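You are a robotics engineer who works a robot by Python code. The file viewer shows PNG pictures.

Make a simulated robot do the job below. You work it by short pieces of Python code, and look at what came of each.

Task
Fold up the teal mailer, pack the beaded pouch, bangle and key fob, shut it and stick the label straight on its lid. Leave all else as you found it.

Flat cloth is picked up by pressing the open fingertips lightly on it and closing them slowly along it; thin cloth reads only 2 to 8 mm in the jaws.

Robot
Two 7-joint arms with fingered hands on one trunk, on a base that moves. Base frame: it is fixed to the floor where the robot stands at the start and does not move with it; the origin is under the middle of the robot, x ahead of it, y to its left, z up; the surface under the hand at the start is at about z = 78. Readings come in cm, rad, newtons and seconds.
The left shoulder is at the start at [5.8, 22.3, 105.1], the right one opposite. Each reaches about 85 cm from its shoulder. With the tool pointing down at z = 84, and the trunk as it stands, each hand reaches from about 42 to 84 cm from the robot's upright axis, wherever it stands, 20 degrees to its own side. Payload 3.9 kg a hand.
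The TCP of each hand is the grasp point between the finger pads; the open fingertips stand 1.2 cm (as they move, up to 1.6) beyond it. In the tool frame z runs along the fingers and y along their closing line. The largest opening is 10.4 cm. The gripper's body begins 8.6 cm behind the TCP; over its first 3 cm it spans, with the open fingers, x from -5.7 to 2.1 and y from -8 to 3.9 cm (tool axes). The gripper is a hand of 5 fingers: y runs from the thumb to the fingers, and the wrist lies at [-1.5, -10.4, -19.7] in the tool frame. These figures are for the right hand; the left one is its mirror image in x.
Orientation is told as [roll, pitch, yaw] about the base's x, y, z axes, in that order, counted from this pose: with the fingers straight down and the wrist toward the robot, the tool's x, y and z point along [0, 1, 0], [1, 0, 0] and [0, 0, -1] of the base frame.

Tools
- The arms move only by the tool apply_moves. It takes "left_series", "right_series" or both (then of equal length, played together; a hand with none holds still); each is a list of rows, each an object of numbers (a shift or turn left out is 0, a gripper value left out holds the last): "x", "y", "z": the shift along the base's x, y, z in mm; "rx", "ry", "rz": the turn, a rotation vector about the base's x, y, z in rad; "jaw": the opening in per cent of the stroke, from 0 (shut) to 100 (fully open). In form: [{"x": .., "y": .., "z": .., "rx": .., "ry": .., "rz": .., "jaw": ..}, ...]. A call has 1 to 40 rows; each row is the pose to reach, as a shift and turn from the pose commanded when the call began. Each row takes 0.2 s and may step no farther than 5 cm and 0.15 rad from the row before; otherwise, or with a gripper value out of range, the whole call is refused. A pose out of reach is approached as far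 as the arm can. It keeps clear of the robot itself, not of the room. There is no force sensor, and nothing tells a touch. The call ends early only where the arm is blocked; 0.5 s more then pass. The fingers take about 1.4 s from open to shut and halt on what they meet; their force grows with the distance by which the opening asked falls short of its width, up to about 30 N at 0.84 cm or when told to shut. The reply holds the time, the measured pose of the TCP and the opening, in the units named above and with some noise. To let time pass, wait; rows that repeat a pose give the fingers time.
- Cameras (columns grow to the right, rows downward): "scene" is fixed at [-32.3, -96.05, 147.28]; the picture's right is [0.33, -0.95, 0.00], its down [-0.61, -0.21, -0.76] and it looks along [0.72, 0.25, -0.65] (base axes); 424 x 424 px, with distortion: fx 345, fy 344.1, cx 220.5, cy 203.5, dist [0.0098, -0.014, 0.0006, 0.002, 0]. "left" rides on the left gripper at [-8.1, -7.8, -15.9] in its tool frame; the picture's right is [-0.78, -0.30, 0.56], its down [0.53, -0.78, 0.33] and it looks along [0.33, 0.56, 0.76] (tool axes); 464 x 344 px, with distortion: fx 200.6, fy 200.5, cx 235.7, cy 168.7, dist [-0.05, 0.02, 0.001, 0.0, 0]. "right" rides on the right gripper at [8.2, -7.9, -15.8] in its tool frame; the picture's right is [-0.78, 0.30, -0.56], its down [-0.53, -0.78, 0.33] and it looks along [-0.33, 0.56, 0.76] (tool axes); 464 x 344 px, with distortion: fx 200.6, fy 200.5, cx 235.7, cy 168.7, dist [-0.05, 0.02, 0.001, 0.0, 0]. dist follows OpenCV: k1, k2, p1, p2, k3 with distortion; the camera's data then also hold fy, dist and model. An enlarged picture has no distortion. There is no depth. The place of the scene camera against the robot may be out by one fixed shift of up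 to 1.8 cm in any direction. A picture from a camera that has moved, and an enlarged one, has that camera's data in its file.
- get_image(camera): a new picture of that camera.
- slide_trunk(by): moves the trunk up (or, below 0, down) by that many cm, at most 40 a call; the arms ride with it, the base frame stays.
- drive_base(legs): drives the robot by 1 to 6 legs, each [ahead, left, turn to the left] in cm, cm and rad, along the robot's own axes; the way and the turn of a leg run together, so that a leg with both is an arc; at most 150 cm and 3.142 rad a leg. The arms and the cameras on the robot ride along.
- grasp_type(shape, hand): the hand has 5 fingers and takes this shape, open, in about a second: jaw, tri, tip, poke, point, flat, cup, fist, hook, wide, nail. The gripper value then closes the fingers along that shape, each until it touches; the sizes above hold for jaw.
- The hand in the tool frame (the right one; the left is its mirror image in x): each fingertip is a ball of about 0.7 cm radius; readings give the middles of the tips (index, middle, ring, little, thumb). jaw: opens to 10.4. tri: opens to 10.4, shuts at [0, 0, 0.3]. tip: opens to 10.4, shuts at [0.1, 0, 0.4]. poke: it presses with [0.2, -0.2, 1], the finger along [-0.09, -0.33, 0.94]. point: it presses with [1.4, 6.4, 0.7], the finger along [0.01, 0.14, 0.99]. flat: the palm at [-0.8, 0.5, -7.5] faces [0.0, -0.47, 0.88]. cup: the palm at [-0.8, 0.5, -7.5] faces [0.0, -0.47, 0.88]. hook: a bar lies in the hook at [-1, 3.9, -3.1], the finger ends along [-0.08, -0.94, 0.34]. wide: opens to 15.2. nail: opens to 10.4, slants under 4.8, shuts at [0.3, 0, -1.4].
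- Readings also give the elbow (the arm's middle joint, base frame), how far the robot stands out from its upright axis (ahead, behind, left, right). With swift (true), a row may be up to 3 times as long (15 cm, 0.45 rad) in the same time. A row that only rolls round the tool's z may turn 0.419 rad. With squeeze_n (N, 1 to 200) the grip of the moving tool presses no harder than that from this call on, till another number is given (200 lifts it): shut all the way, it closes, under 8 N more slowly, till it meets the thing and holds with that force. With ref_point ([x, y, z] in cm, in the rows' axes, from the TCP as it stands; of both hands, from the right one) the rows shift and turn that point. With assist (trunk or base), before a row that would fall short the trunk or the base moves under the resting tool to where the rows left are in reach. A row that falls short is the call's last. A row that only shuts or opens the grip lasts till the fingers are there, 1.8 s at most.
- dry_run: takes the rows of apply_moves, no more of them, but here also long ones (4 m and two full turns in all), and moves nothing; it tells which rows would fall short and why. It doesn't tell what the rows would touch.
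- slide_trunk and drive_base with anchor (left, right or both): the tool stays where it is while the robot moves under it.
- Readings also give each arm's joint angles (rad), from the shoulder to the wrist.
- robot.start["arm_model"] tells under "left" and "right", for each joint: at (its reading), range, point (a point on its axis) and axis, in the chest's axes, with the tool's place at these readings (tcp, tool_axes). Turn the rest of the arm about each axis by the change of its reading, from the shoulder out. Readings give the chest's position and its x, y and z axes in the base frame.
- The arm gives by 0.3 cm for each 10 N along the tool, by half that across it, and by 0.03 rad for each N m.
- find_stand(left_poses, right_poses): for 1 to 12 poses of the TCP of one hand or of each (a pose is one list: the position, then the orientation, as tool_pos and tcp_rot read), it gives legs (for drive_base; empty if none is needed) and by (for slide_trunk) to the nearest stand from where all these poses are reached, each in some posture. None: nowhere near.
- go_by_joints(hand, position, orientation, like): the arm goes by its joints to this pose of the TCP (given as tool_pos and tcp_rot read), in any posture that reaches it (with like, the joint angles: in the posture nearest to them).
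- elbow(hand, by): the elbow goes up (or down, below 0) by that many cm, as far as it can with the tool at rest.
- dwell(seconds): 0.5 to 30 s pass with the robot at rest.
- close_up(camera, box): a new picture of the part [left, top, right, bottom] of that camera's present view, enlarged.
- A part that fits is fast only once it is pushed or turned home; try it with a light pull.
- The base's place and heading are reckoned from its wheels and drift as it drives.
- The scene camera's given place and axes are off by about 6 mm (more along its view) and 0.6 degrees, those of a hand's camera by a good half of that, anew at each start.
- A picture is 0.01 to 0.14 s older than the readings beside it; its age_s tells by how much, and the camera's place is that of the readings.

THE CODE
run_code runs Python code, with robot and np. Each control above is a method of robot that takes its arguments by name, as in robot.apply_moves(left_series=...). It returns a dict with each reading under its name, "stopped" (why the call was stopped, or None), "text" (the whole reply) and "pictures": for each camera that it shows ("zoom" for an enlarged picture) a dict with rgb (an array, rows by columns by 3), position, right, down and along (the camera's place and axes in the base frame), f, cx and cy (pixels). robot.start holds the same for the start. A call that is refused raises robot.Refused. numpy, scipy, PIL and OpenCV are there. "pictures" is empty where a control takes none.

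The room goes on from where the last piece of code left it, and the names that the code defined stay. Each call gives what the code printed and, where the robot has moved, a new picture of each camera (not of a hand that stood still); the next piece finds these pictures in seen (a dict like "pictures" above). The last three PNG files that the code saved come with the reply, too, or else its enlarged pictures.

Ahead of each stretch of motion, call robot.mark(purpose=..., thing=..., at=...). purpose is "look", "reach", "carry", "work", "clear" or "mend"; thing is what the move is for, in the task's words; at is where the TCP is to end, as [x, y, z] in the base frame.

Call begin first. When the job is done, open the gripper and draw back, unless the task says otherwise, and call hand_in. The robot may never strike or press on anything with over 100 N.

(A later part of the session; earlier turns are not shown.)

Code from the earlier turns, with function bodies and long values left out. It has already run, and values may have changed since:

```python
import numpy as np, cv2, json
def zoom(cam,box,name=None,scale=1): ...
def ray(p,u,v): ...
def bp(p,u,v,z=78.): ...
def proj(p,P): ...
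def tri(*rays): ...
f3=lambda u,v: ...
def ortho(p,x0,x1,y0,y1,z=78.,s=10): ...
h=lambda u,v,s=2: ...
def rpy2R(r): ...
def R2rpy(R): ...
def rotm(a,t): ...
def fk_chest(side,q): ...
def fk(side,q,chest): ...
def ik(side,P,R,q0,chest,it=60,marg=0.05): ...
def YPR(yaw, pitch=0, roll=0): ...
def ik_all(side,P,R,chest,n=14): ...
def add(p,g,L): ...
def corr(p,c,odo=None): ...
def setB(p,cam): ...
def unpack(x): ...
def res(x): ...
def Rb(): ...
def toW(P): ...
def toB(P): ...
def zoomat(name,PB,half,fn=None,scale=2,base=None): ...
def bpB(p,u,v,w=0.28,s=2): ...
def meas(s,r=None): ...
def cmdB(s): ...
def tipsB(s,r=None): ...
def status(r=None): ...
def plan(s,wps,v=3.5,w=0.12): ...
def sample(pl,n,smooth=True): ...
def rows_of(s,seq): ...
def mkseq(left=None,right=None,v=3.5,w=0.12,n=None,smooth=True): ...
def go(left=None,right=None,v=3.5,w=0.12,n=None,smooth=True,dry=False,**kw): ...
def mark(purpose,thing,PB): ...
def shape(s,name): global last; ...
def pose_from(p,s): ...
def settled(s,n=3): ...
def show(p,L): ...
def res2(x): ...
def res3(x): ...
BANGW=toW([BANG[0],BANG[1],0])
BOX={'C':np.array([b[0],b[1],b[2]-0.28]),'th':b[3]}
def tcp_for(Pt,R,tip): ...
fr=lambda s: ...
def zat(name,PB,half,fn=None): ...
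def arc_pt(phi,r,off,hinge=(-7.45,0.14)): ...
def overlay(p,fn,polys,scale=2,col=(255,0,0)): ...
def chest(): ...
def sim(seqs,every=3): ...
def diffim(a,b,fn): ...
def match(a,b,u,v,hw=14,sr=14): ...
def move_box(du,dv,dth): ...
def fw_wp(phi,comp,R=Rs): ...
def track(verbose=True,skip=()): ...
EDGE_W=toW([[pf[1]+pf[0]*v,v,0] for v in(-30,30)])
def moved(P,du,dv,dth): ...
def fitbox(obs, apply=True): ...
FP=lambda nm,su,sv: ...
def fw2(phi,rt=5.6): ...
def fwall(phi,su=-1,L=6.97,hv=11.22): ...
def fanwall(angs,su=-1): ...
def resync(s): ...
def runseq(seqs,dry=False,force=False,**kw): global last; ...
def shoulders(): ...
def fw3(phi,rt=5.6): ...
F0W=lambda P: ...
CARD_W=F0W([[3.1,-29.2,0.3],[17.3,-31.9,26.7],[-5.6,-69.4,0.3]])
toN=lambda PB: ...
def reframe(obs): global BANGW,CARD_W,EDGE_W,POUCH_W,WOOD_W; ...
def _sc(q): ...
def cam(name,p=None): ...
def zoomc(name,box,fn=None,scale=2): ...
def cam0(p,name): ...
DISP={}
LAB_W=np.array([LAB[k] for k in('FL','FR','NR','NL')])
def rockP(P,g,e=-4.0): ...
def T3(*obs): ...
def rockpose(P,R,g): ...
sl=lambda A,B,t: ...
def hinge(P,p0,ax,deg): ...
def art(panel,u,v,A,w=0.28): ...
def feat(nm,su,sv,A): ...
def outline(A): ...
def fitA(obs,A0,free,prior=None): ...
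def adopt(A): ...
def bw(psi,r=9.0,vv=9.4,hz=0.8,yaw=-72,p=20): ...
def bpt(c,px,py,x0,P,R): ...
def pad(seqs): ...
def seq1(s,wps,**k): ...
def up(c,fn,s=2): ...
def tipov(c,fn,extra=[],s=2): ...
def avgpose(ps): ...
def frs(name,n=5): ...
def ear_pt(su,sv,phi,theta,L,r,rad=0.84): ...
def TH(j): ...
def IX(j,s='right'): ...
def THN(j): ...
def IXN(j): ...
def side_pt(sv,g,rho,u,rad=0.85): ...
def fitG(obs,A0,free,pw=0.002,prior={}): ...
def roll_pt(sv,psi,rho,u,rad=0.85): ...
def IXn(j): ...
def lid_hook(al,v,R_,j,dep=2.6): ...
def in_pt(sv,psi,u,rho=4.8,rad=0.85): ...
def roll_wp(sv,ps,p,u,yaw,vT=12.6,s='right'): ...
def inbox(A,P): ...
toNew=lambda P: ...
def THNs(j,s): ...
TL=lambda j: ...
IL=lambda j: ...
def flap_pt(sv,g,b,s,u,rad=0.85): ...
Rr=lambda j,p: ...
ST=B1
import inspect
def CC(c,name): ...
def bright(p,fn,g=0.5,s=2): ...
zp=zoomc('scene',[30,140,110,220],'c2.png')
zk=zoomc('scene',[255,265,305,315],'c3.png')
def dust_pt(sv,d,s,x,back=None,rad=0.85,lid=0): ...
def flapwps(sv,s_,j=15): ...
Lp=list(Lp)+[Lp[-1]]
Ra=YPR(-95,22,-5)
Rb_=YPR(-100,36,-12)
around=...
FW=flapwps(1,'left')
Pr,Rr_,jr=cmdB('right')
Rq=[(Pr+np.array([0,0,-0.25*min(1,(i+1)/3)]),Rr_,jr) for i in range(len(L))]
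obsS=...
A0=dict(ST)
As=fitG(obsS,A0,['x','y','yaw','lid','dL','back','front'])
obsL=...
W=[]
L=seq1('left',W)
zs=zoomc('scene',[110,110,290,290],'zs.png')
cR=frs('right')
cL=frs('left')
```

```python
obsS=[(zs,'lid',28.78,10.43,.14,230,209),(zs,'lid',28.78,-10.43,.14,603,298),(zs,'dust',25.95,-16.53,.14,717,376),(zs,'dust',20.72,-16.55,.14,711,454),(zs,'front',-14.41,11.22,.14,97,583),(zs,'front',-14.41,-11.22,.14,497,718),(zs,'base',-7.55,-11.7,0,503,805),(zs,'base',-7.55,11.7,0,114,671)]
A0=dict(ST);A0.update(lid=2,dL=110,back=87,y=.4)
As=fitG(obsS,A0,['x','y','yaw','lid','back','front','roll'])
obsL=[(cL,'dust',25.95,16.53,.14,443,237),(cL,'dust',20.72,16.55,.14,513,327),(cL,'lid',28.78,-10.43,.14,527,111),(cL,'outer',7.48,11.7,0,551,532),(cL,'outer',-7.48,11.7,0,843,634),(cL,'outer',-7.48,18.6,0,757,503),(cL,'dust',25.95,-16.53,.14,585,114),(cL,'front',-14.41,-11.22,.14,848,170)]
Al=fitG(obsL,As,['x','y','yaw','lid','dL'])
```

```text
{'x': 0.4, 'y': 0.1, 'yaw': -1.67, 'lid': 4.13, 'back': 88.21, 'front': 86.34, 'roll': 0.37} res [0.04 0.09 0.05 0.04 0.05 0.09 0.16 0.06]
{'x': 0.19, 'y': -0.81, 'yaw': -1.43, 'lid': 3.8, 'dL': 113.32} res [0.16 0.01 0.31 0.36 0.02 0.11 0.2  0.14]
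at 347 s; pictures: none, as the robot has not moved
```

```python
A=dict(As);A.update(x=0.3,y=-0.3,yaw=-1.55,roll=0);adopt(A);ST.update(dL=56,lid=2,back=84.7)
E0,E1=np.array(EDGE_W)[0,:2],np.array(EDGE_W)[1,:2]
def TB(PW):
    E0,E1=np.array(EDGE_W)[0,:2],np.array(EDGE_W)[1,:2];e=(E1-E0)/np.linalg.norm(E1-E0);n=np.array([e[1],-e[0]]);PW=np.array(PW,float)
    return np.array([(PW[...,:2]-E0)@e-68.2,(PW[...,:2]-E0)@n]).T
def fromT(a,b,w=0):
    E0,E1=np.array(EDGE_W)[0,:2],np.array(EDGE_W)[1,:2];e=(E1-E0)/np.linalg.norm(E1-E0);n=np.array([e[1],-e[0]])
    return np.r_[E0+(a+68.2)*e+b*n,BOX['C'][2]+w]
print('box',TB(BOX['C']),'robot',TB([-20.58,-33.65,0]))
for nm,(px,py,w) in dict(bnl=(397,490,.3),bnr=(552,445,.3),tnl=(383,447,2.7),tnr=(541,402,2.7),tfl=(337,303,2.7),tfr=(488,263,2.7),tc=(438,358,3.0)).items(): print(nm,bpB(zp,px,py,w),TB(toW(bpB(zp,px,py,w))))
print('fob',bpB(zk,468,450,1.6),TB(toW(bpB(zk,468,450,1.6))),'ring',TB(toW(bpB(zk,340,315,1.0))),'dia',np.linalg.norm(bpB(zk,351,450,1.6)-bpB(zk,586,450,1.6)))
cs=cam('scene',fr('scene'))
for nm,(px,py,w) in dict(leg=(140,578,-78),pedal=(145,490,-74),binR=(207,466,-77),binL=(127,482,-77),tcorner=(33,345,0),tback=(240,207,0),tback2=(540,315,0),tray=(432,633,3.5)).items(): print(nm,TB(toW(bpB(cs,px,py,w))))
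print([ (k,TB(v).round(1)) for k,v in DISP.items()],TB(np.array(LAB_W)).round(1),TB(np.array(CARD_W)).round(1),TB(BANGW))
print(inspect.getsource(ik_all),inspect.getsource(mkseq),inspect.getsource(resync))
```

```text
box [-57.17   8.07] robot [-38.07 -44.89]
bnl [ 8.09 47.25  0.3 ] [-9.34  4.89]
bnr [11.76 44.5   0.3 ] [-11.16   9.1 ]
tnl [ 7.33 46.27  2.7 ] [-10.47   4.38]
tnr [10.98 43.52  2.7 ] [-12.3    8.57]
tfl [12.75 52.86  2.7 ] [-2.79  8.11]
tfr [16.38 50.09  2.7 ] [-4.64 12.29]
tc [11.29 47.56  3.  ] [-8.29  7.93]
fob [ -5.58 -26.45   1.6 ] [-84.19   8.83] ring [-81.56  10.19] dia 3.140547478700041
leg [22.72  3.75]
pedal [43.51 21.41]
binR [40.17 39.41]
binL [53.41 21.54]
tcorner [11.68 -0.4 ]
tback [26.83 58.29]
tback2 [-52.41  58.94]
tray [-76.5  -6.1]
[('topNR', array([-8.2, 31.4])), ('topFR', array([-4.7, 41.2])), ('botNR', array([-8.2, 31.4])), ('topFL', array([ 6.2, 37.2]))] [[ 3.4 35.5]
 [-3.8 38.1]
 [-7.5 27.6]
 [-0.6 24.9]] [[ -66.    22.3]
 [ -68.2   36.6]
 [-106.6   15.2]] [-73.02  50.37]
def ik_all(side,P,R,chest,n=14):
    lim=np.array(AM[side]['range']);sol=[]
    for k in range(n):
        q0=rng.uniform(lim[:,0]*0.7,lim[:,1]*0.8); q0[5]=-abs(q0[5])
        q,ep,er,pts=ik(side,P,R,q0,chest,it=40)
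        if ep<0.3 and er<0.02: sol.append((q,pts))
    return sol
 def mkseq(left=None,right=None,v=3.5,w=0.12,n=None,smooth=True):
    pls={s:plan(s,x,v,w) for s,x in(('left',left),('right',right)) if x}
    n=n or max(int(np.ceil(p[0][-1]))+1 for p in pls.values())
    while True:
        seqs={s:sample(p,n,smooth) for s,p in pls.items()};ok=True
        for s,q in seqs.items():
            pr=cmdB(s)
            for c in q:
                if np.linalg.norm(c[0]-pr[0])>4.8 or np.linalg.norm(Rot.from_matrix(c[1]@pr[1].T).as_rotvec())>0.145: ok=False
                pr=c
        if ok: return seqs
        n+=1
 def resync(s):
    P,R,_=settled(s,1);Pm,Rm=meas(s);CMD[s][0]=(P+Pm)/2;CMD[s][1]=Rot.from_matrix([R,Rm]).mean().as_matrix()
at 347 s; pictures: none, as the robot has not moved
```

```python
PC=np.array([12.66,49.2,0]);Rg=YPR(-38,6)
Pl,Rl_,jl=cmdB('left');Pr,Rr_,jr=cmdB('right');print(Pl,Pr)
L=seq1('left',[(np.array([1.0,16.5,12.6]),YPR(-58,36),18,1.6),(np.array([1.5,26,13.5]),YPR(-52,24),40,3.0),(PC+[-1.5,-1.0,10.5],Rg,80,3.2)])
Rq=seq1('right',[(np.array([-1.3,-3.9,4]),YPR(31,1),78,1.6),(np.array([-2,-4.2,11]),YPR(33,4),70,2.6),(np.array([-15,-9,21]),YPR(38,18),45,3.2)])
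Rq=[(Pr,Rr_,jr)]*5+list(Rq)
sq=pad({'left':L,'right':Rq});o=sim(sq,4)
assert max(e for s in o for _,_,e in o[s])<0.3
mark('reach','beaded pouch',PC+[0,0,1.5])
r=runseq(sq);status()
zs=zoomc('scene',[110,110,290,290],'zs.png');cR=frs('right');cL=frs('left');up(cR,'c1.png');up(cL,'c2.png')
```

```text
[ 3.26 10.88 11.83] [-1.34 -3.94  0.43]
left 0 tcp [ 2.8 11.3 11.9] elbow [-22.  49.   5.] wrist [-9. 28. 21.] q [ 0.3  0.2 -0.4  2.1  0.2 -0.9  0.1] err 0.0
left 4 tcp [ 1.  17.8 12.8] elbow [-21.  57.   6.] wrist [-8. 35. 23.] q [ 0.3  0.4 -0.3  2.2  0.4 -1.   0.1] err 0.0
left 8 tcp [ 2.1 29.8 13.4] elbow [-20.  65.  10.] wrist [-8. 44. 28.] q [ 0.2  0.6 -0.   2.4  0.7 -1.3  0.2] err 0.0
left 12 tcp [ 6.7 41.2 12.2] elbow [-21.  71.  14.] wrist [-3. 52. 29.] q [ 0.   0.8  0.3  2.2  0.9 -1.3  0.1] err 0.0
left 16 tcp [11.2 48.2 10.5] elbow [-20.  72.  16.] wrist [ 2. 57. 29.] q [-0.   0.9  0.4  2.   1.  -1.3 -0. ] err 0.0
right 0 tcp [-1.3 -3.9  0.4] elbow [-40. -11.  16.] wrist [-10. -11.  20.] q [ 0.9  0.4 -0.8  1.3 -2.   1.2  2.6] err 0.0
right 4 tcp [-1.3 -3.9  0.4] elbow [-40. -11.  16.] wrist [-10. -11.  20.] q [ 0.9  0.4 -0.8  1.3 -2.   1.2  2.6] err 0.0
right 8 tcp [-1.4 -4.   6.5] elbow [-39. -12.  18.] wrist [-10. -11.  26.] q [ 1.   0.4 -0.7  1.4 -2.   1.3  2.7] err 0.0
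right 12 tcp [-4.8 -5.2 15.4] elbow [-42. -15.  20.] wrist [-15. -14.  33.] q [ 1.   0.6 -0.6  1.6 -1.8  1.3  2.7] err 0.0
right 16 tcp [-15.  -9.  21.] elbow [-52. -18.  20.] wrist [-27. -20.  37.] q [ 0.8  0.8 -0.3  1.8 -1.5  1.4  2.6] err 0.0
t 351.0 stopped None
left jaw tcpB [11.14 48.42 10.64] meas-cmd [-0.02  0.22  0.14] rot [-0.0, -0.002, -0.003] open 8.46 elbowB [-20.  73.  17.] q [-0.05  0.94  0.39  2.02  1.06 -1.27  0.  ]
   tips tool [[-0.7, 4.8, 0.41], [1.1, 4.78, 0.37], [2.82, 4.82, 0.06], [4.21, 4.78, -1.49], [0.03, -4.92, 0.27]] 
   tipsB [[14.49, 44.9, 10.74], [15.59, 46.33, 10.78], [16.66, 47.67, 11.1], [17.35, 48.89, 12.64], [7.33, 51.45, 9.86]]
right jaw tcpB [-14.91  -9.1   20.96] meas-cmd [ 0.09 -0.1  -0.04] rot [-0.003, -0.002, -0.003] open 4.59 elbowB [-52. -19.  21.] q [ 0.8   0.84 -0.34  1.84 -1.49  1.35  2.61]
   tips tool [[0.62, 3.03, 0.42], [-1.11, 3.13, 0.35], [-2.85, 3.14, 0.06], [-4.21, 3.32, -1.2], [-0.01, -2.9, 0.3]] 
   tipsB [[-12.92, -6.76, 21.5], [-11.8, -8.08, 21.6], [-10.79, -9.5, 21.89], [-10.14, -10.7, 23.15], [-17.01, -10.74, 19.78]]
right pos sd [0. 0. 0.] ang sd [0. 0. 0.]
left pos sd [0. 0. 0.] ang sd [0. 0. 0.]
at 351 s; pictures: scene, right, left, zs.png, c1.png, c2.png
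```

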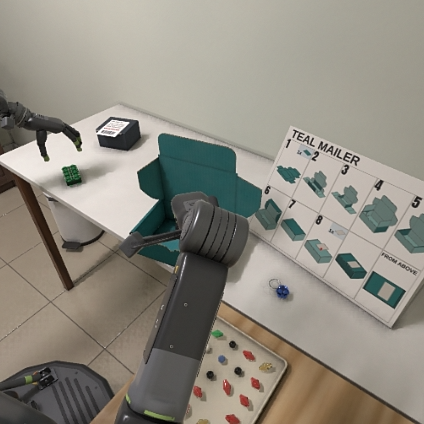

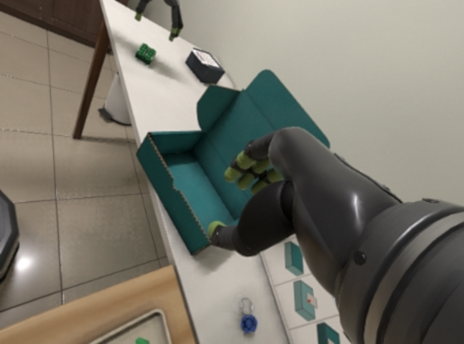

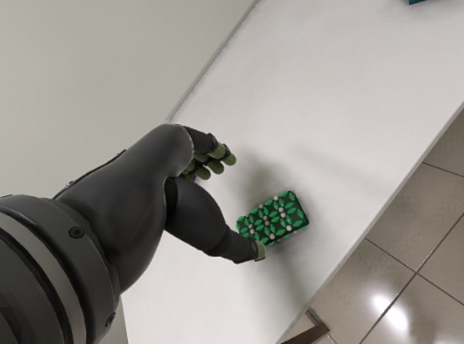

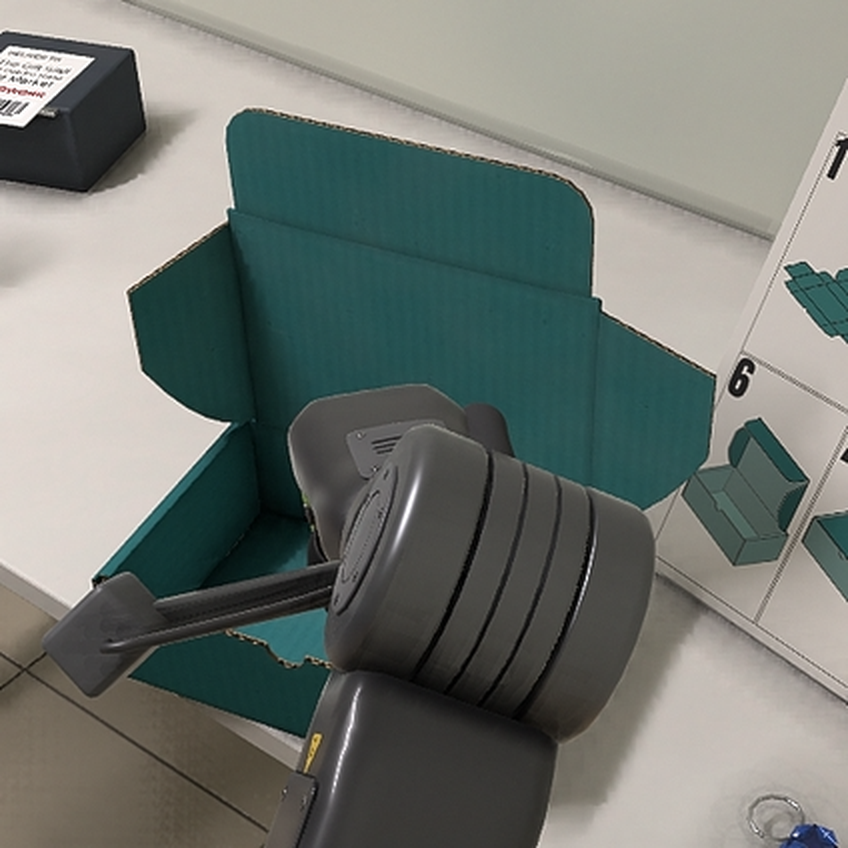

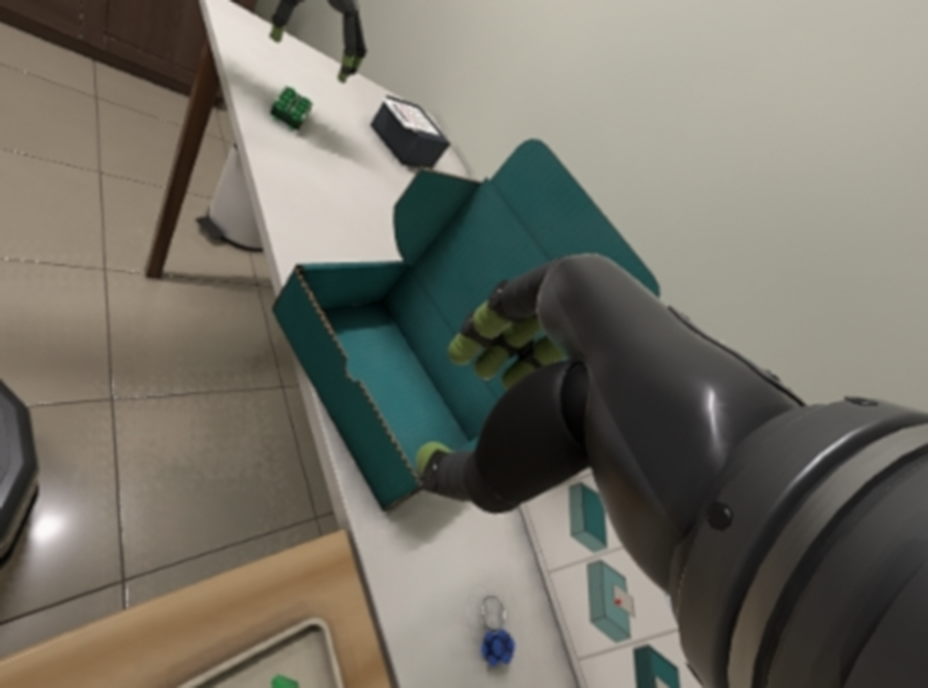

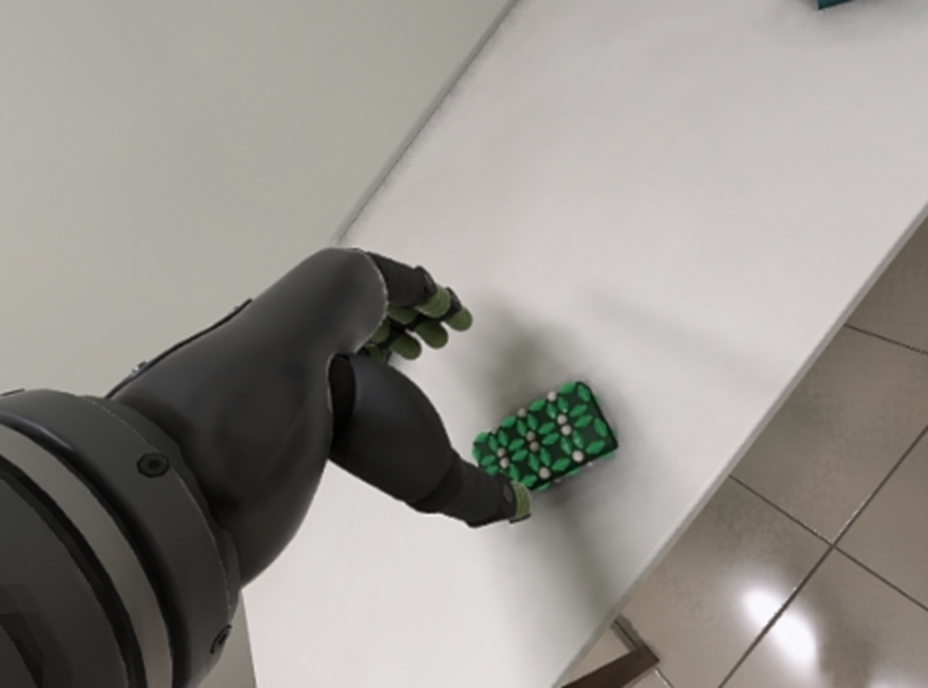

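```python
z3=zoomc('left',[225,175,325,255],'c3.png')
zp=zoomc('scene',[50,155,95,200],'c1.png')
obsS=[(zs,'lid',28.78,10.43,.14,229,209),(zs,'lid',28.78,-10.43,.14,602,299),(zs,'dust',25.95,-16.53,.14,716,377),(zs,'dust',25.95,16.53,.14,129,291),(zs,'dust',20.72,16.55,.14,141,371),(zs,'front',-14.41,11.22,.14,96,583)]
As=fitG(obsS,ST,['x','y','lid','dL','back'])
obsR=[(cR,'front',-14.41,11.22,.14,299,267),(cR,'base',-7.55,11.7,0,275,305),(cR,'base',-7.55,-11.7,0,387,511),(cR,'dust',25.95,16.53,.14,421,170),(cR,'lid',28.78,10.43,.14,487,180)]
Ar=fitG(obsR,As,['x','y','yaw'])
```

```text
{'x': 0.16, 'y': 0.34, 'lid': -8.08, 'dL': 58.1, 'back': 96.45} res [0.01 0.04 0.1  0.04 0.07 0.12]
{'x': 0.38, 'y': -0.22, 'yaw': 0.14} res [0.03 0.32 0.05 0.26 0.19]
at 351 s; pictures: c3.png, c1.png
```

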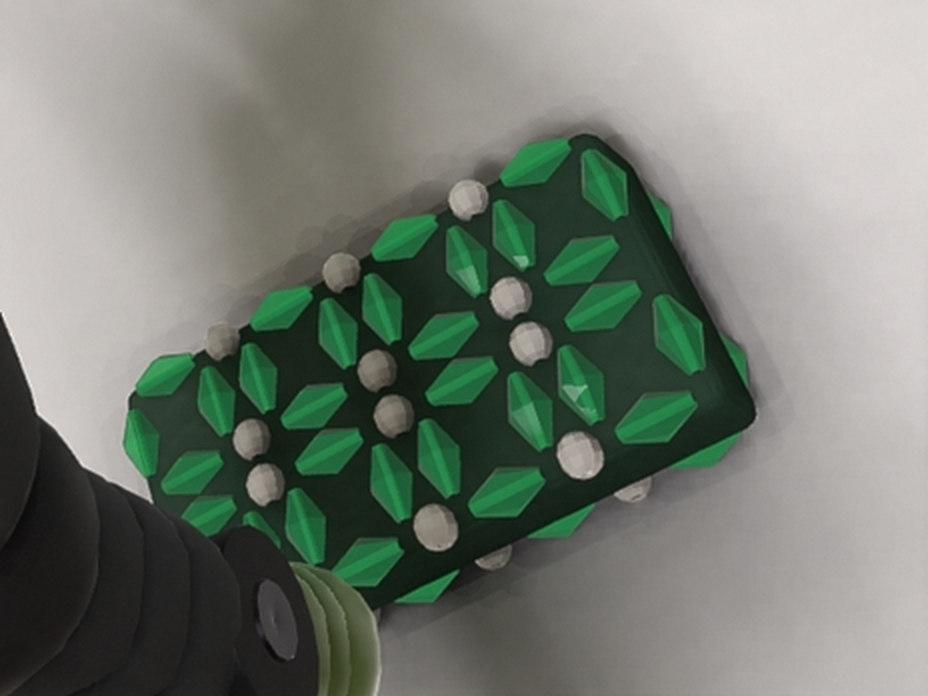

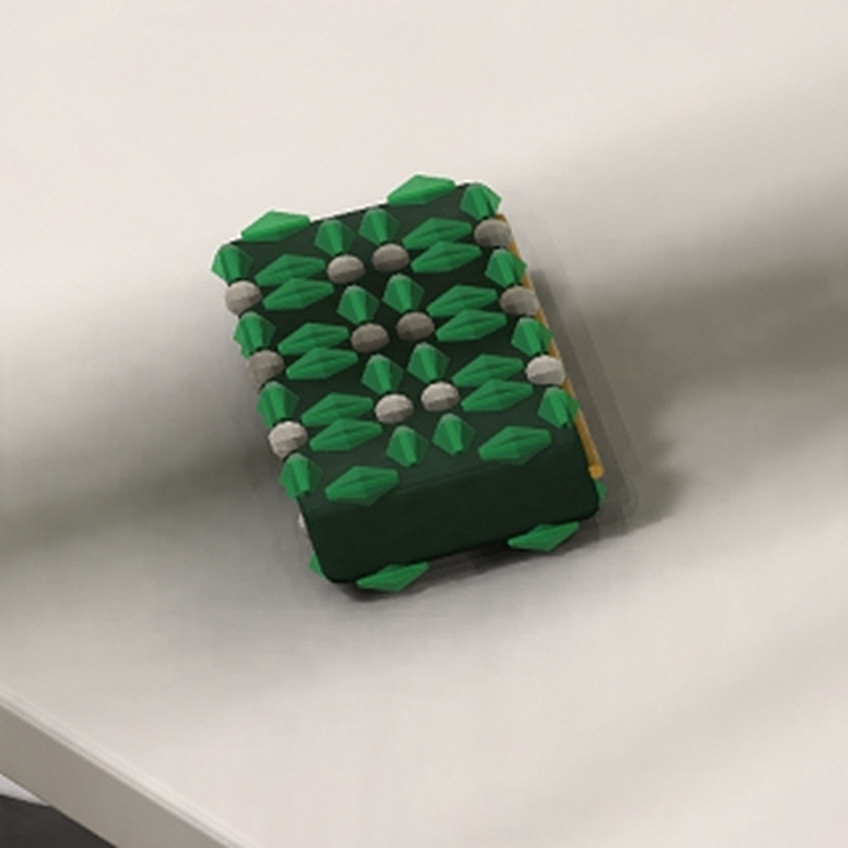

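```python
pl=[(468,199),(511,297),(530,342),(580,455),(341,272),(377,370),(393,415),(435,527),(221,341),(251,438),(265,483)]
ps=[(545,370),(439,397),(393,409),(287,439),(518,301),(414,326),(369,338),(264,367),(491,234),(390,258),(345,269)]
T=[];
for a,b in zip(pl,ps):
    P,e=T3((z3,*a),(zp,*b));T.append(P);print(P,np.round(e,2),bpB(z3,*a,2.5),bpB(zp,*b,2.5))
T=np.array(T);print('centre',(T[5]+T[6])/2,'long',np.degrees(np.arctan2(*(T[8:11].mean(0)-T[0:3].mean(0))[[1,0]])),'short',np.degrees(np.arctan2(*(T[0]+T[4]-T[3]-T[7])[[1,0]])),np.linalg.norm(T[0]-T[3]))
```

```text
[12.44 45.76  2.32] [0.09 0.09] [12.23 45.81  2.5 ] [12.38 45.58  2.5 ]
[11.06 46.84  2.36] [0.09 0.09] [10.88 46.88  2.5 ] [11.03 46.69  2.5 ]
[10.47 47.31  2.37] [0.09 0.09] [10.31 47.35  2.5 ] [10.45 47.17  2.5 ]
[ 9.11 48.4   2.34] [0.09 0.09] [ 8.94 48.43  2.5 ] [ 9.06 48.21  2.5 ]
[13.95 47.63  2.29] [0.1 0.1] [13.7  47.66  2.5 ] [13.86 47.41  2.5 ]
[12.58 48.7   2.34] [0.11 0.11] [12.36 48.73  2.5 ] [12.55 48.54  2.5 ]
[11.99 49.17  2.34] [0.1 0.1] [11.79 49.2   2.5 ] [11.96 49.    2.5 ]
[10.62 50.26  2.32] [0.1 0.1] [10.42 50.27  2.5 ] [10.57 50.05  2.5 ]
[15.47 49.5   2.26] [0.1 0.1] [15.17 49.51  2.5 ] [15.34 49.25  2.5 ]
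[14.1  50.56  2.31] [0.11 0.11] [13.84 50.57  2.5 ] [14.05 50.36  2.5 ]
[13.5  51.03  2.33] [0.12 0.12] [13.26 51.03  2.5 ] [13.47 50.85  2.5 ]
centre [12.29 48.94  2.34] long 50.856013585429 short -38.35426175632843 4.2495764494829364
at 351 s; pictures: none, as the robot has not moved
```

```python
adopt({'x':0.25,'y':0.0,'yaw':0});ST.update(dL=58,lid=3,back=88)
PC=np.array([12.29-0.25,48.94,0]);Rg=YPR(-38.5,2);G=PC-0.5*np.array([0.63,0.78,0])+[0,0,1.7]
L=seq1('left',[(G+[0,0,3],Rg,74,2.0),(G,Rg,72,1.0)])
mark('reach','beaded pouch',G)
r=runseq({'left':list(L)+[(G,Rg,0)]},squeeze_n=12);status()
cL=frs('left');up(cL,'c2.png');zp=zoomc('scene',[40,145,100,205],'c1.png')
```

```text
t 354.5 stopped None
left jaw tcpB [11.57 48.56  1.69] meas-cmd [-0.15  0.01 -0.01] rot [-0.003, -0.004, 0.001] open 4.75 elbowB [-22.  71.  15.] q [-0.05  0.86  0.25  1.87  0.97 -1.15 -0.1 ]
   tips tool [[-0.6, 2.92, 0.39], [1.07, 2.9, 0.39], [2.8, 2.77, 0.04], [4.3, 1.98, -1.22], [0.04, -3.57, 0.24]] 
   tipsB [[13.5, 46.27, 1.42], [14.52, 47.59, 1.42], [15.48, 49.03, 1.77], [15.76, 50.73, 2.99], [8.81, 50.81, 1.31]]
right jaw tcpB [-15.06  -9.06  21.05] meas-cmd [ 0.19 -0.06  0.05] rot [-0.001, 0.0, -0.002] open 4.73 elbowB [-52. -19.  20.] q [ 0.81  0.84 -0.34  1.84 -1.49  1.35  2.61]
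   tips tool [[0.62, 3.03, 0.42], [-1.11, 3.13, 0.35], [-2.85, 3.14, 0.06], [-4.21, 3.32, -1.2], [0.03, -3.06, 0.31]] 
   tipsB [[-13.06, -6.72, 21.59], [-11.94, -8.04, 21.69], [-10.93, -9.46, 21.97], [-10.27, -10.67, 23.22], [-17.3, -10.77, 19.82]]
left pos sd [0. 0. 0.] ang sd [0. 0. 0.]
at 354 s; pictures: scene, left, c2.png, c1.png
```

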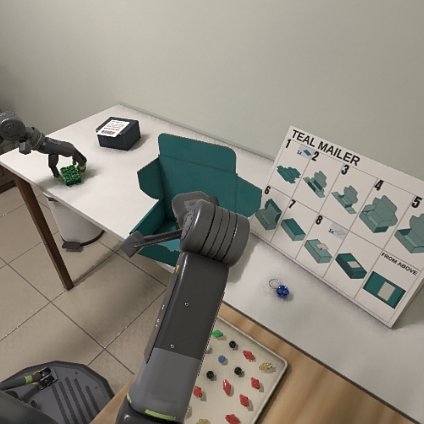

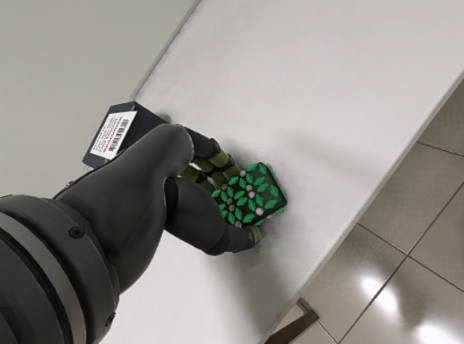

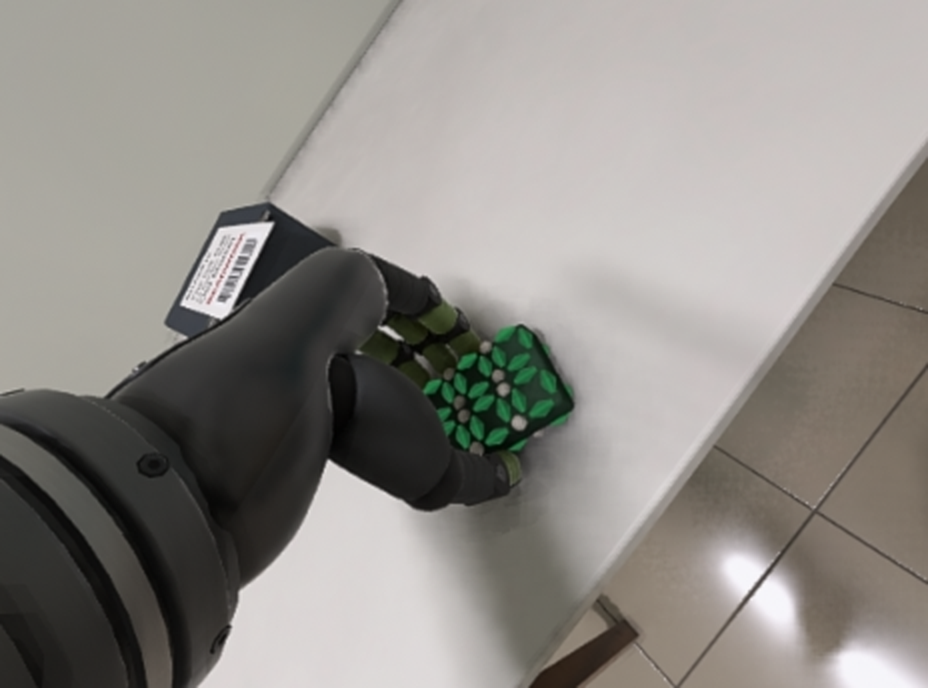

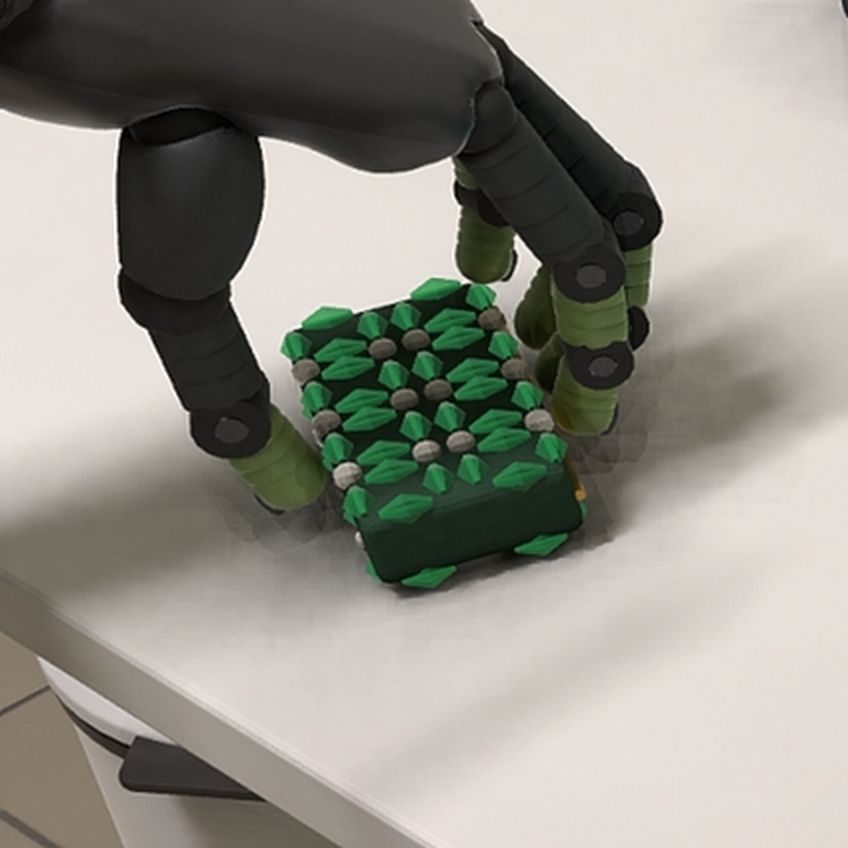

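```python
Rp=YPR(-65,3);PP=np.array([0,4.6,0]);Gp=PP-0.5*(Rp@[1,0,0])*[1,1,0]
L=[(G+[0,0,0.3],Rg,0),(G+[0,0,1.0],Rg,0),(G+[-0.3,-0.3,2.5],Rg,0),(G+[-0.8,-1,4.6],Rg,0)]
mark('carry','beaded pouch',Gp+[0,0,2.0])
r=runseq({'left':L});print(r['left_opening'],r['left_fingertips'])
c=frs('left');m=(c['rgb'][:,:,1].astype(int)>c['rgb'][:,:,0]+50)&(c['rgb'][:,:,1].astype(int)>c['rgb'][:,:,2]+20);m0=(cL['rgb'][:,:,1].astype(int)>cL['rgb'][:,:,0]+50)&(cL['rgb'][:,:,1].astype(int)>cL['rgb'][:,:,2]+20)
print(np.argwhere(m).mean(0),np.argwhere(m0).mean(0),m.sum(),m0.sum())
assert np.linalg.norm(np.argwhere(m).mean(0)-np.argwhere(m0).mean(0))<7 and r['left_opening']>4
L=seq1('left',[(np.array([4,36,11.5]),YPR(-45,3),0,2.6),(np.array([-6,18,12]),YPR(-58,3),0,3.0),(np.array([-3.5,7,11.8]),Rp,0,2.2),(Gp+[-0.3,0,10.8],Rp,0,1.4)])
o=sim({'left':L},5)
r=runseq({'left':L});status()
zs=zoomc('scene',[110,110,290,290],'zs.png');cR=frs('right');cL=frs('left');up(cR,'c1.png');overlay(cL,'c2.png',outline(ST))
```

```text
4.26 [[-0.59, 2.72, 0.42], [1.08, 2.67, 0.33], [2.72, 2.69, -0.07], [4.18, 2.42, -1.17], [-0.08, -3.31, 0.34]]
left pos sd [0. 0. 0.] ang sd [0. 0. 0.]
[263.15 338.17] [257.35 329.51] 1928 1828
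Traceback (most recent call last):
  File "code173", line 7, in <module>
    assert np.linalg.norm(np.argwhere(m).mean(0)-np.argwhere(m0).mean(0))<7 and r['left_opening']>4
           ^^^^^^^^^^^^^^^^^^^^^^^^^^^^^^^^^^^^^^^^^^^^^^^^^^^^^^^^^^^^^^^^^^^^^^^^^^^^^^^^^^^^^^^^
AssertionError
at 356 s; pictures: scene, left
```

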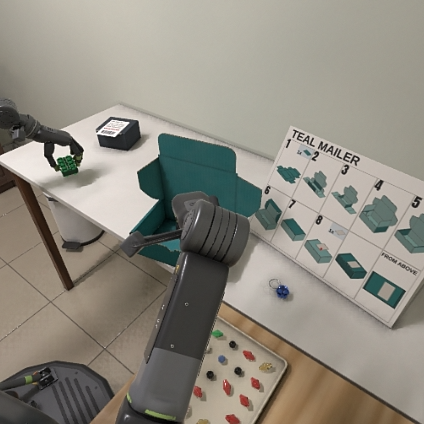

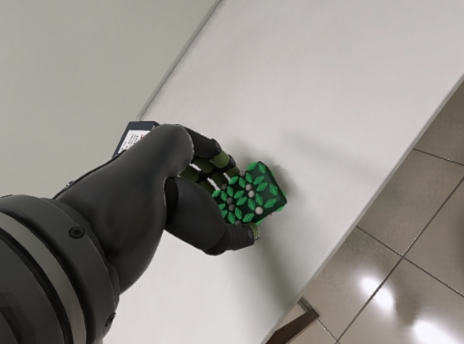

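```python
L=seq1('left',[(np.array([4,36,11.5]),YPR(-45,3),0,2.6),(np.array([-6,18,12]),YPR(-58,3),0,3.0),(np.array([-3.5,7,11.8]),Rp,0,2.2),(Gp+[-0.3,0,10.8],Rp,0,1.4)])
o=sim({'left':L},5)
assert max(e for s in o for _,_,e in o[s])<0.3
r=runseq({'left':L});status()
zs=zoomc('scene',[110,110,290,290],'zs.png');cR=frs('right');cL=frs('left');up(cR,'c1.png');overlay(cL,'c2.png',outline(ST))
```

```text
left 0 tcp [10.4 46.6  6.9] elbow [-20.  72.  16.] wrist [ 3. 55. 26.] q [ 0.   0.9  0.2  2.   1.  -1.3  0. ] err 0.0
left 5 tcp [ 4.3 36.5 11.5] elbow [-16.  68.  15.] wrist [-3. 46. 31.] q [ 0.3  0.9 -0.   2.2  0.9 -1.5  0.3] err 0.0
left 10 tcp [-4.2 23.8 11.9] elbow [-12.  57.  12.] wrist [-10.  34.  31.] q [ 0.6  0.6 -0.5  2.3  0.7 -1.7  0.5] err 0.0
left 15 tcp [-5.2 11.7 11.9] elbow [-10.  47.  13.] wrist [-9. 23. 31.] q [ 0.8  0.3 -0.7  2.   0.6 -1.6  0.4] err 0.0
left 20 tcp [-1.3  4.7 11. ] elbow [-9. 41. 15.] wrist [-5. 16. 30.] q [ 0.9  0.2 -0.7  1.7  0.6 -1.5  0.3] err 0.0
left 21 tcp [-0.8  4.4 10.8] elbow [-9. 41. 15.] wrist [-4. 15. 30.] q [ 0.9  0.2 -0.7  1.7  0.6 -1.5  0.3] err 0.0
t 361.4 stopped None
left jaw tcpB [-0.91  4.22 11.02] meas-cmd [-0.16 -0.17  0.22] rot [-0.003, -0.002, 0.001] open 4.11 elbowB [-9. 42. 16.] q [ 0.93  0.22 -0.78  1.7   0.61 -1.44  0.29]
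   tips tool [[-0.59, 2.72, 0.42], [0.99, 2.66, 0.35], [2.72, 2.72, 0.05], [4.18, 2.42, -1.17], [0.02, -3.32, 0.29]] 
   tipsB [[-0.28, 1.49, 10.76], [1.12, 2.21, 10.82], [2.71, 2.91, 11.13], [3.87, 3.86, 12.33], [-2.29, 7.21, 10.55]]
right jaw tcpB [-14.99  -9.21  21.  ] meas-cmd [ 0.26 -0.21  0.  ] rot [-0.001, -0.0, -0.002] open 4.73 elbowB [-52. -19.  20.] q [ 0.8   0.84 -0.34  1.84 -1.49  1.35  2.61]
   tips tool [[0.62, 3.03, 0.42], [-1.11, 3.13, 0.35], [-2.85, 3.14, 0.06], [-4.21, 3.32, -1.2], [0.03, -3.06, 0.31]] 
   tipsB [[-12.99, -6.87, 21.54], [-11.87, -8.19, 21.64], [-10.87, -9.61, 21.92], [-10.2, -10.82, 23.18], [-17.23, -10.91, 19.76]]
right pos sd [0. 0. 0.] ang sd [0. 0. 0.]
left pos sd [0. 0. 0.] ang sd [0. 0. 0.]
at 361 s; pictures: scene, left, zs.png, c1.png, c2.png
```

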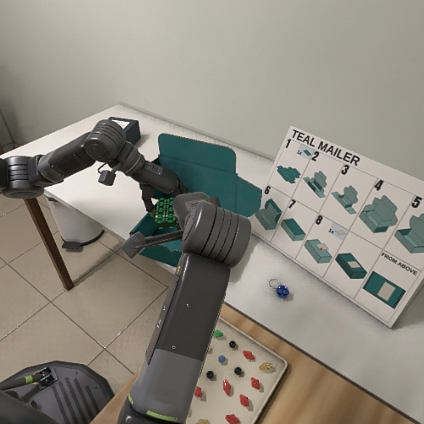

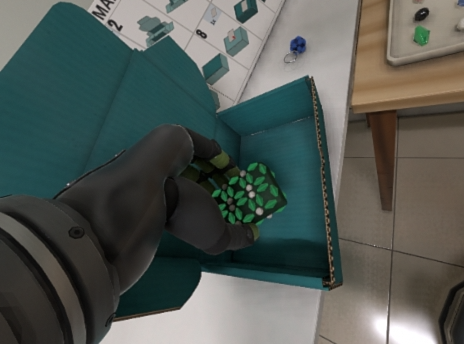

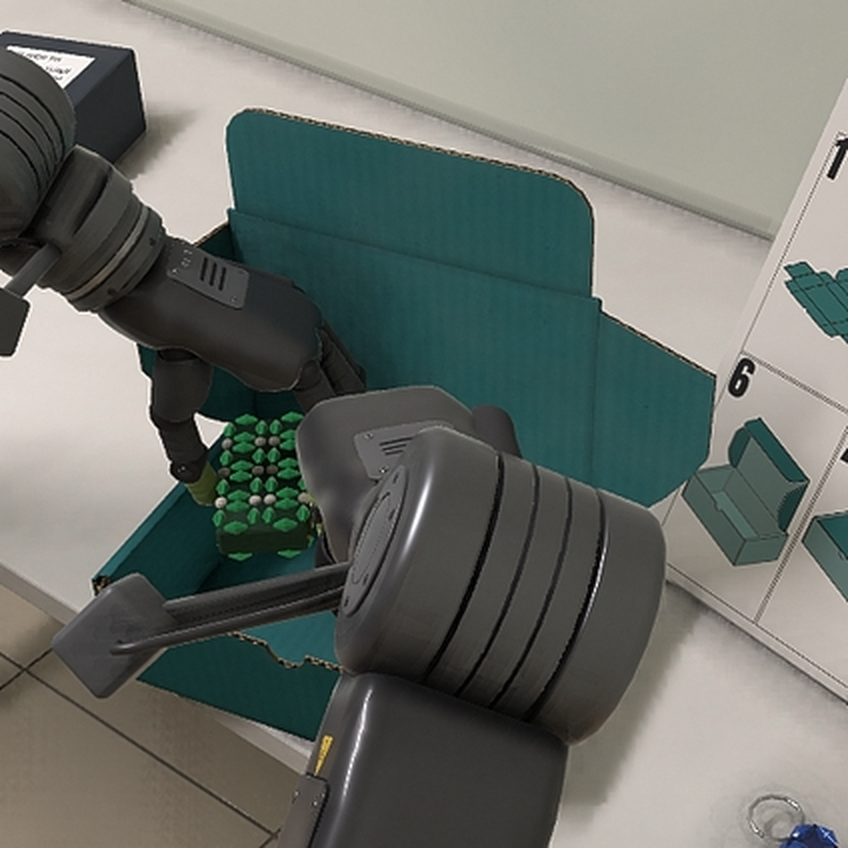

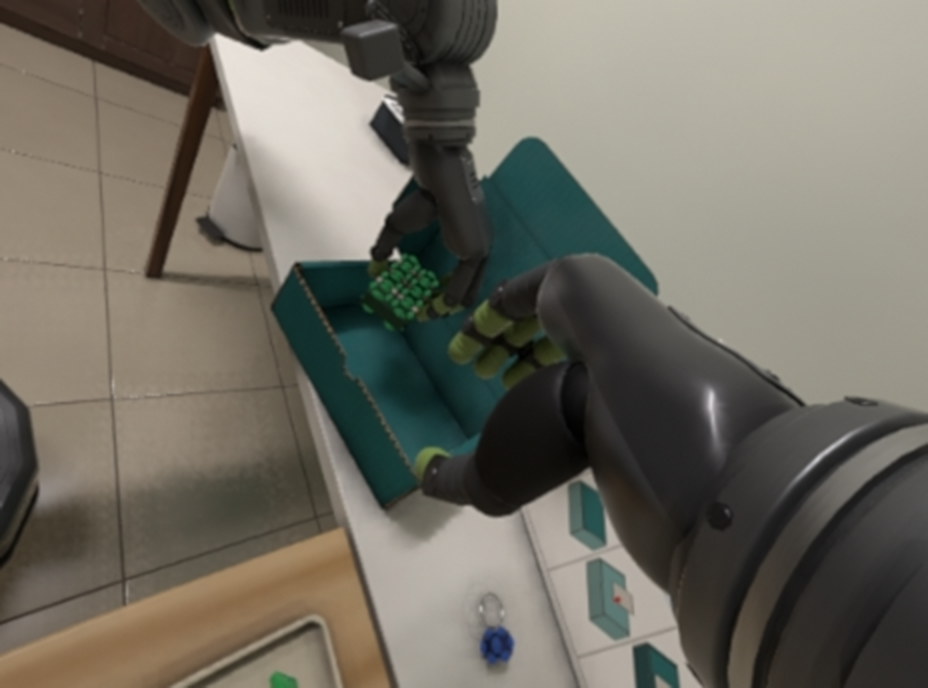

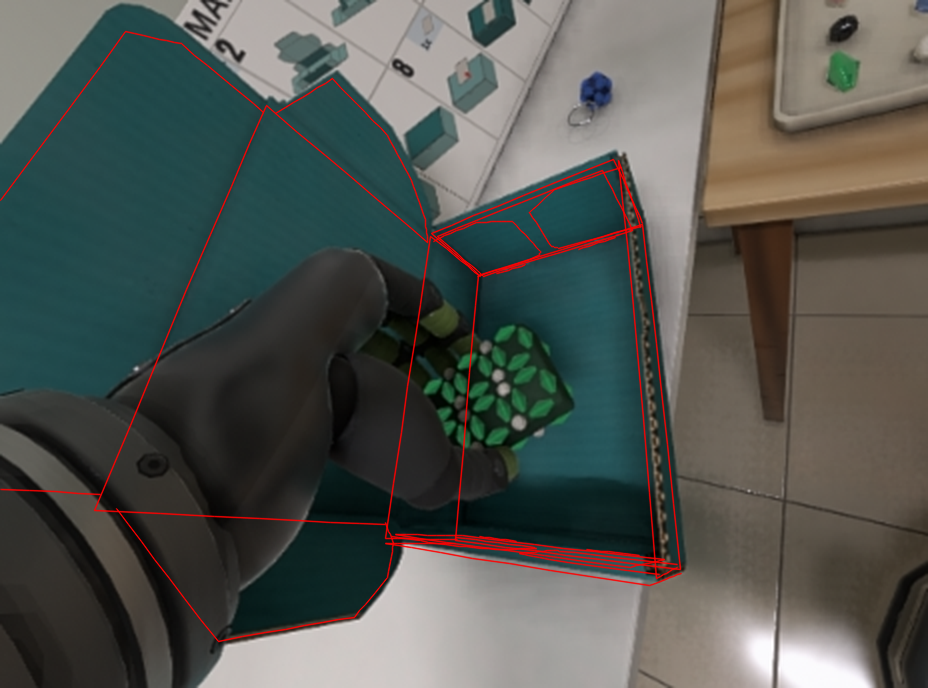

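```python
Rp2=YPR(-65,2)
L=seq1('left',[(Gp+[0,0,4.5],Rp2,0,1.8),(Gp+[0,0,1.95],Rp2,0,0.9)])
mark('carry','beaded pouch',Gp+[0,0,2.0])
r=runseq({'left':list(L)+[(Gp+[0,0,1.95],Rp2,60)]},squeeze_n=200);print(r['left_opening'])
Rh=YPR(-15,1);H=np.array([-0.5,-2.3,0])
L=seq1('left',[(Gp+[0,0,5.2],Rp2,62,1.4),(np.array([-0.5,0.5,5.8]),YPR(-35,1),72,1.8),(H+[0,0,4.3],Rh,82,1.6)])
mark('reach','base of the teal mailer (to draw it onto the table)',H+[0,0,1])
r=runseq({'left':L});status()
zs=zoomc('scene',[110,110,290,290],'zs.png');cR=frs('right');cL=frs('left');up(cR,'c1.png');overlay(cL,'c2.png',outline(ST))
```

```text
6.2
t 367.0 stopped None
left jaw tcpB [-0.67 -2.3   4.43] meas-cmd [-0.17  0.    0.13] rot [0.005, -0.002, -0.004] open 8.42 elbowB [-13.  32.  18.] q [ 1.02 -0.1  -1.03  1.24  0.12 -1.62  1.19]
   tips tool [[-0.55, 5.04, 0.43], [1.07, 5.03, 0.45], [2.83, 4.94, -0.09], [4.17, 4.71, -1.39], [0.03, -5.02, 0.34]] 
   tipsB [[4.05, -4.16, 4.09], [4.47, -2.59, 4.08], [4.84, -0.87, 4.63], [4.94, 0.48, 5.93], [-5.5, -0.95, 4.0]]
right jaw tcpB [-14.99  -9.2   21.01] meas-cmd [ 0.26 -0.2   0.01] rot [-0.001, -0.0, -0.002] open 4.73 elbowB [-52. -19.  20.] q [ 0.81  0.84 -0.34  1.84 -1.49  1.35  2.61]
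   tips tool [[0.62, 3.03, 0.42], [-1.11, 3.13, 0.35], [-2.85, 3.14, 0.06], [-4.21, 3.32, -1.2], [0.03, -3.06, 0.31]] 
   tipsB [[-12.99, -6.86, 21.55], [-11.87, -8.18, 21.65], [-10.87, -9.6, 21.93], [-10.2, -10.81, 23.19], [-17.23, -10.9, 19.77]]
right pos sd [0. 0. 0.] ang sd [0. 0. 0.]
left pos sd [0. 0. 0.] ang sd [0. 0. 0.]
at 367 s; pictures: scene, left, zs.png, c1.png, c2.png
```

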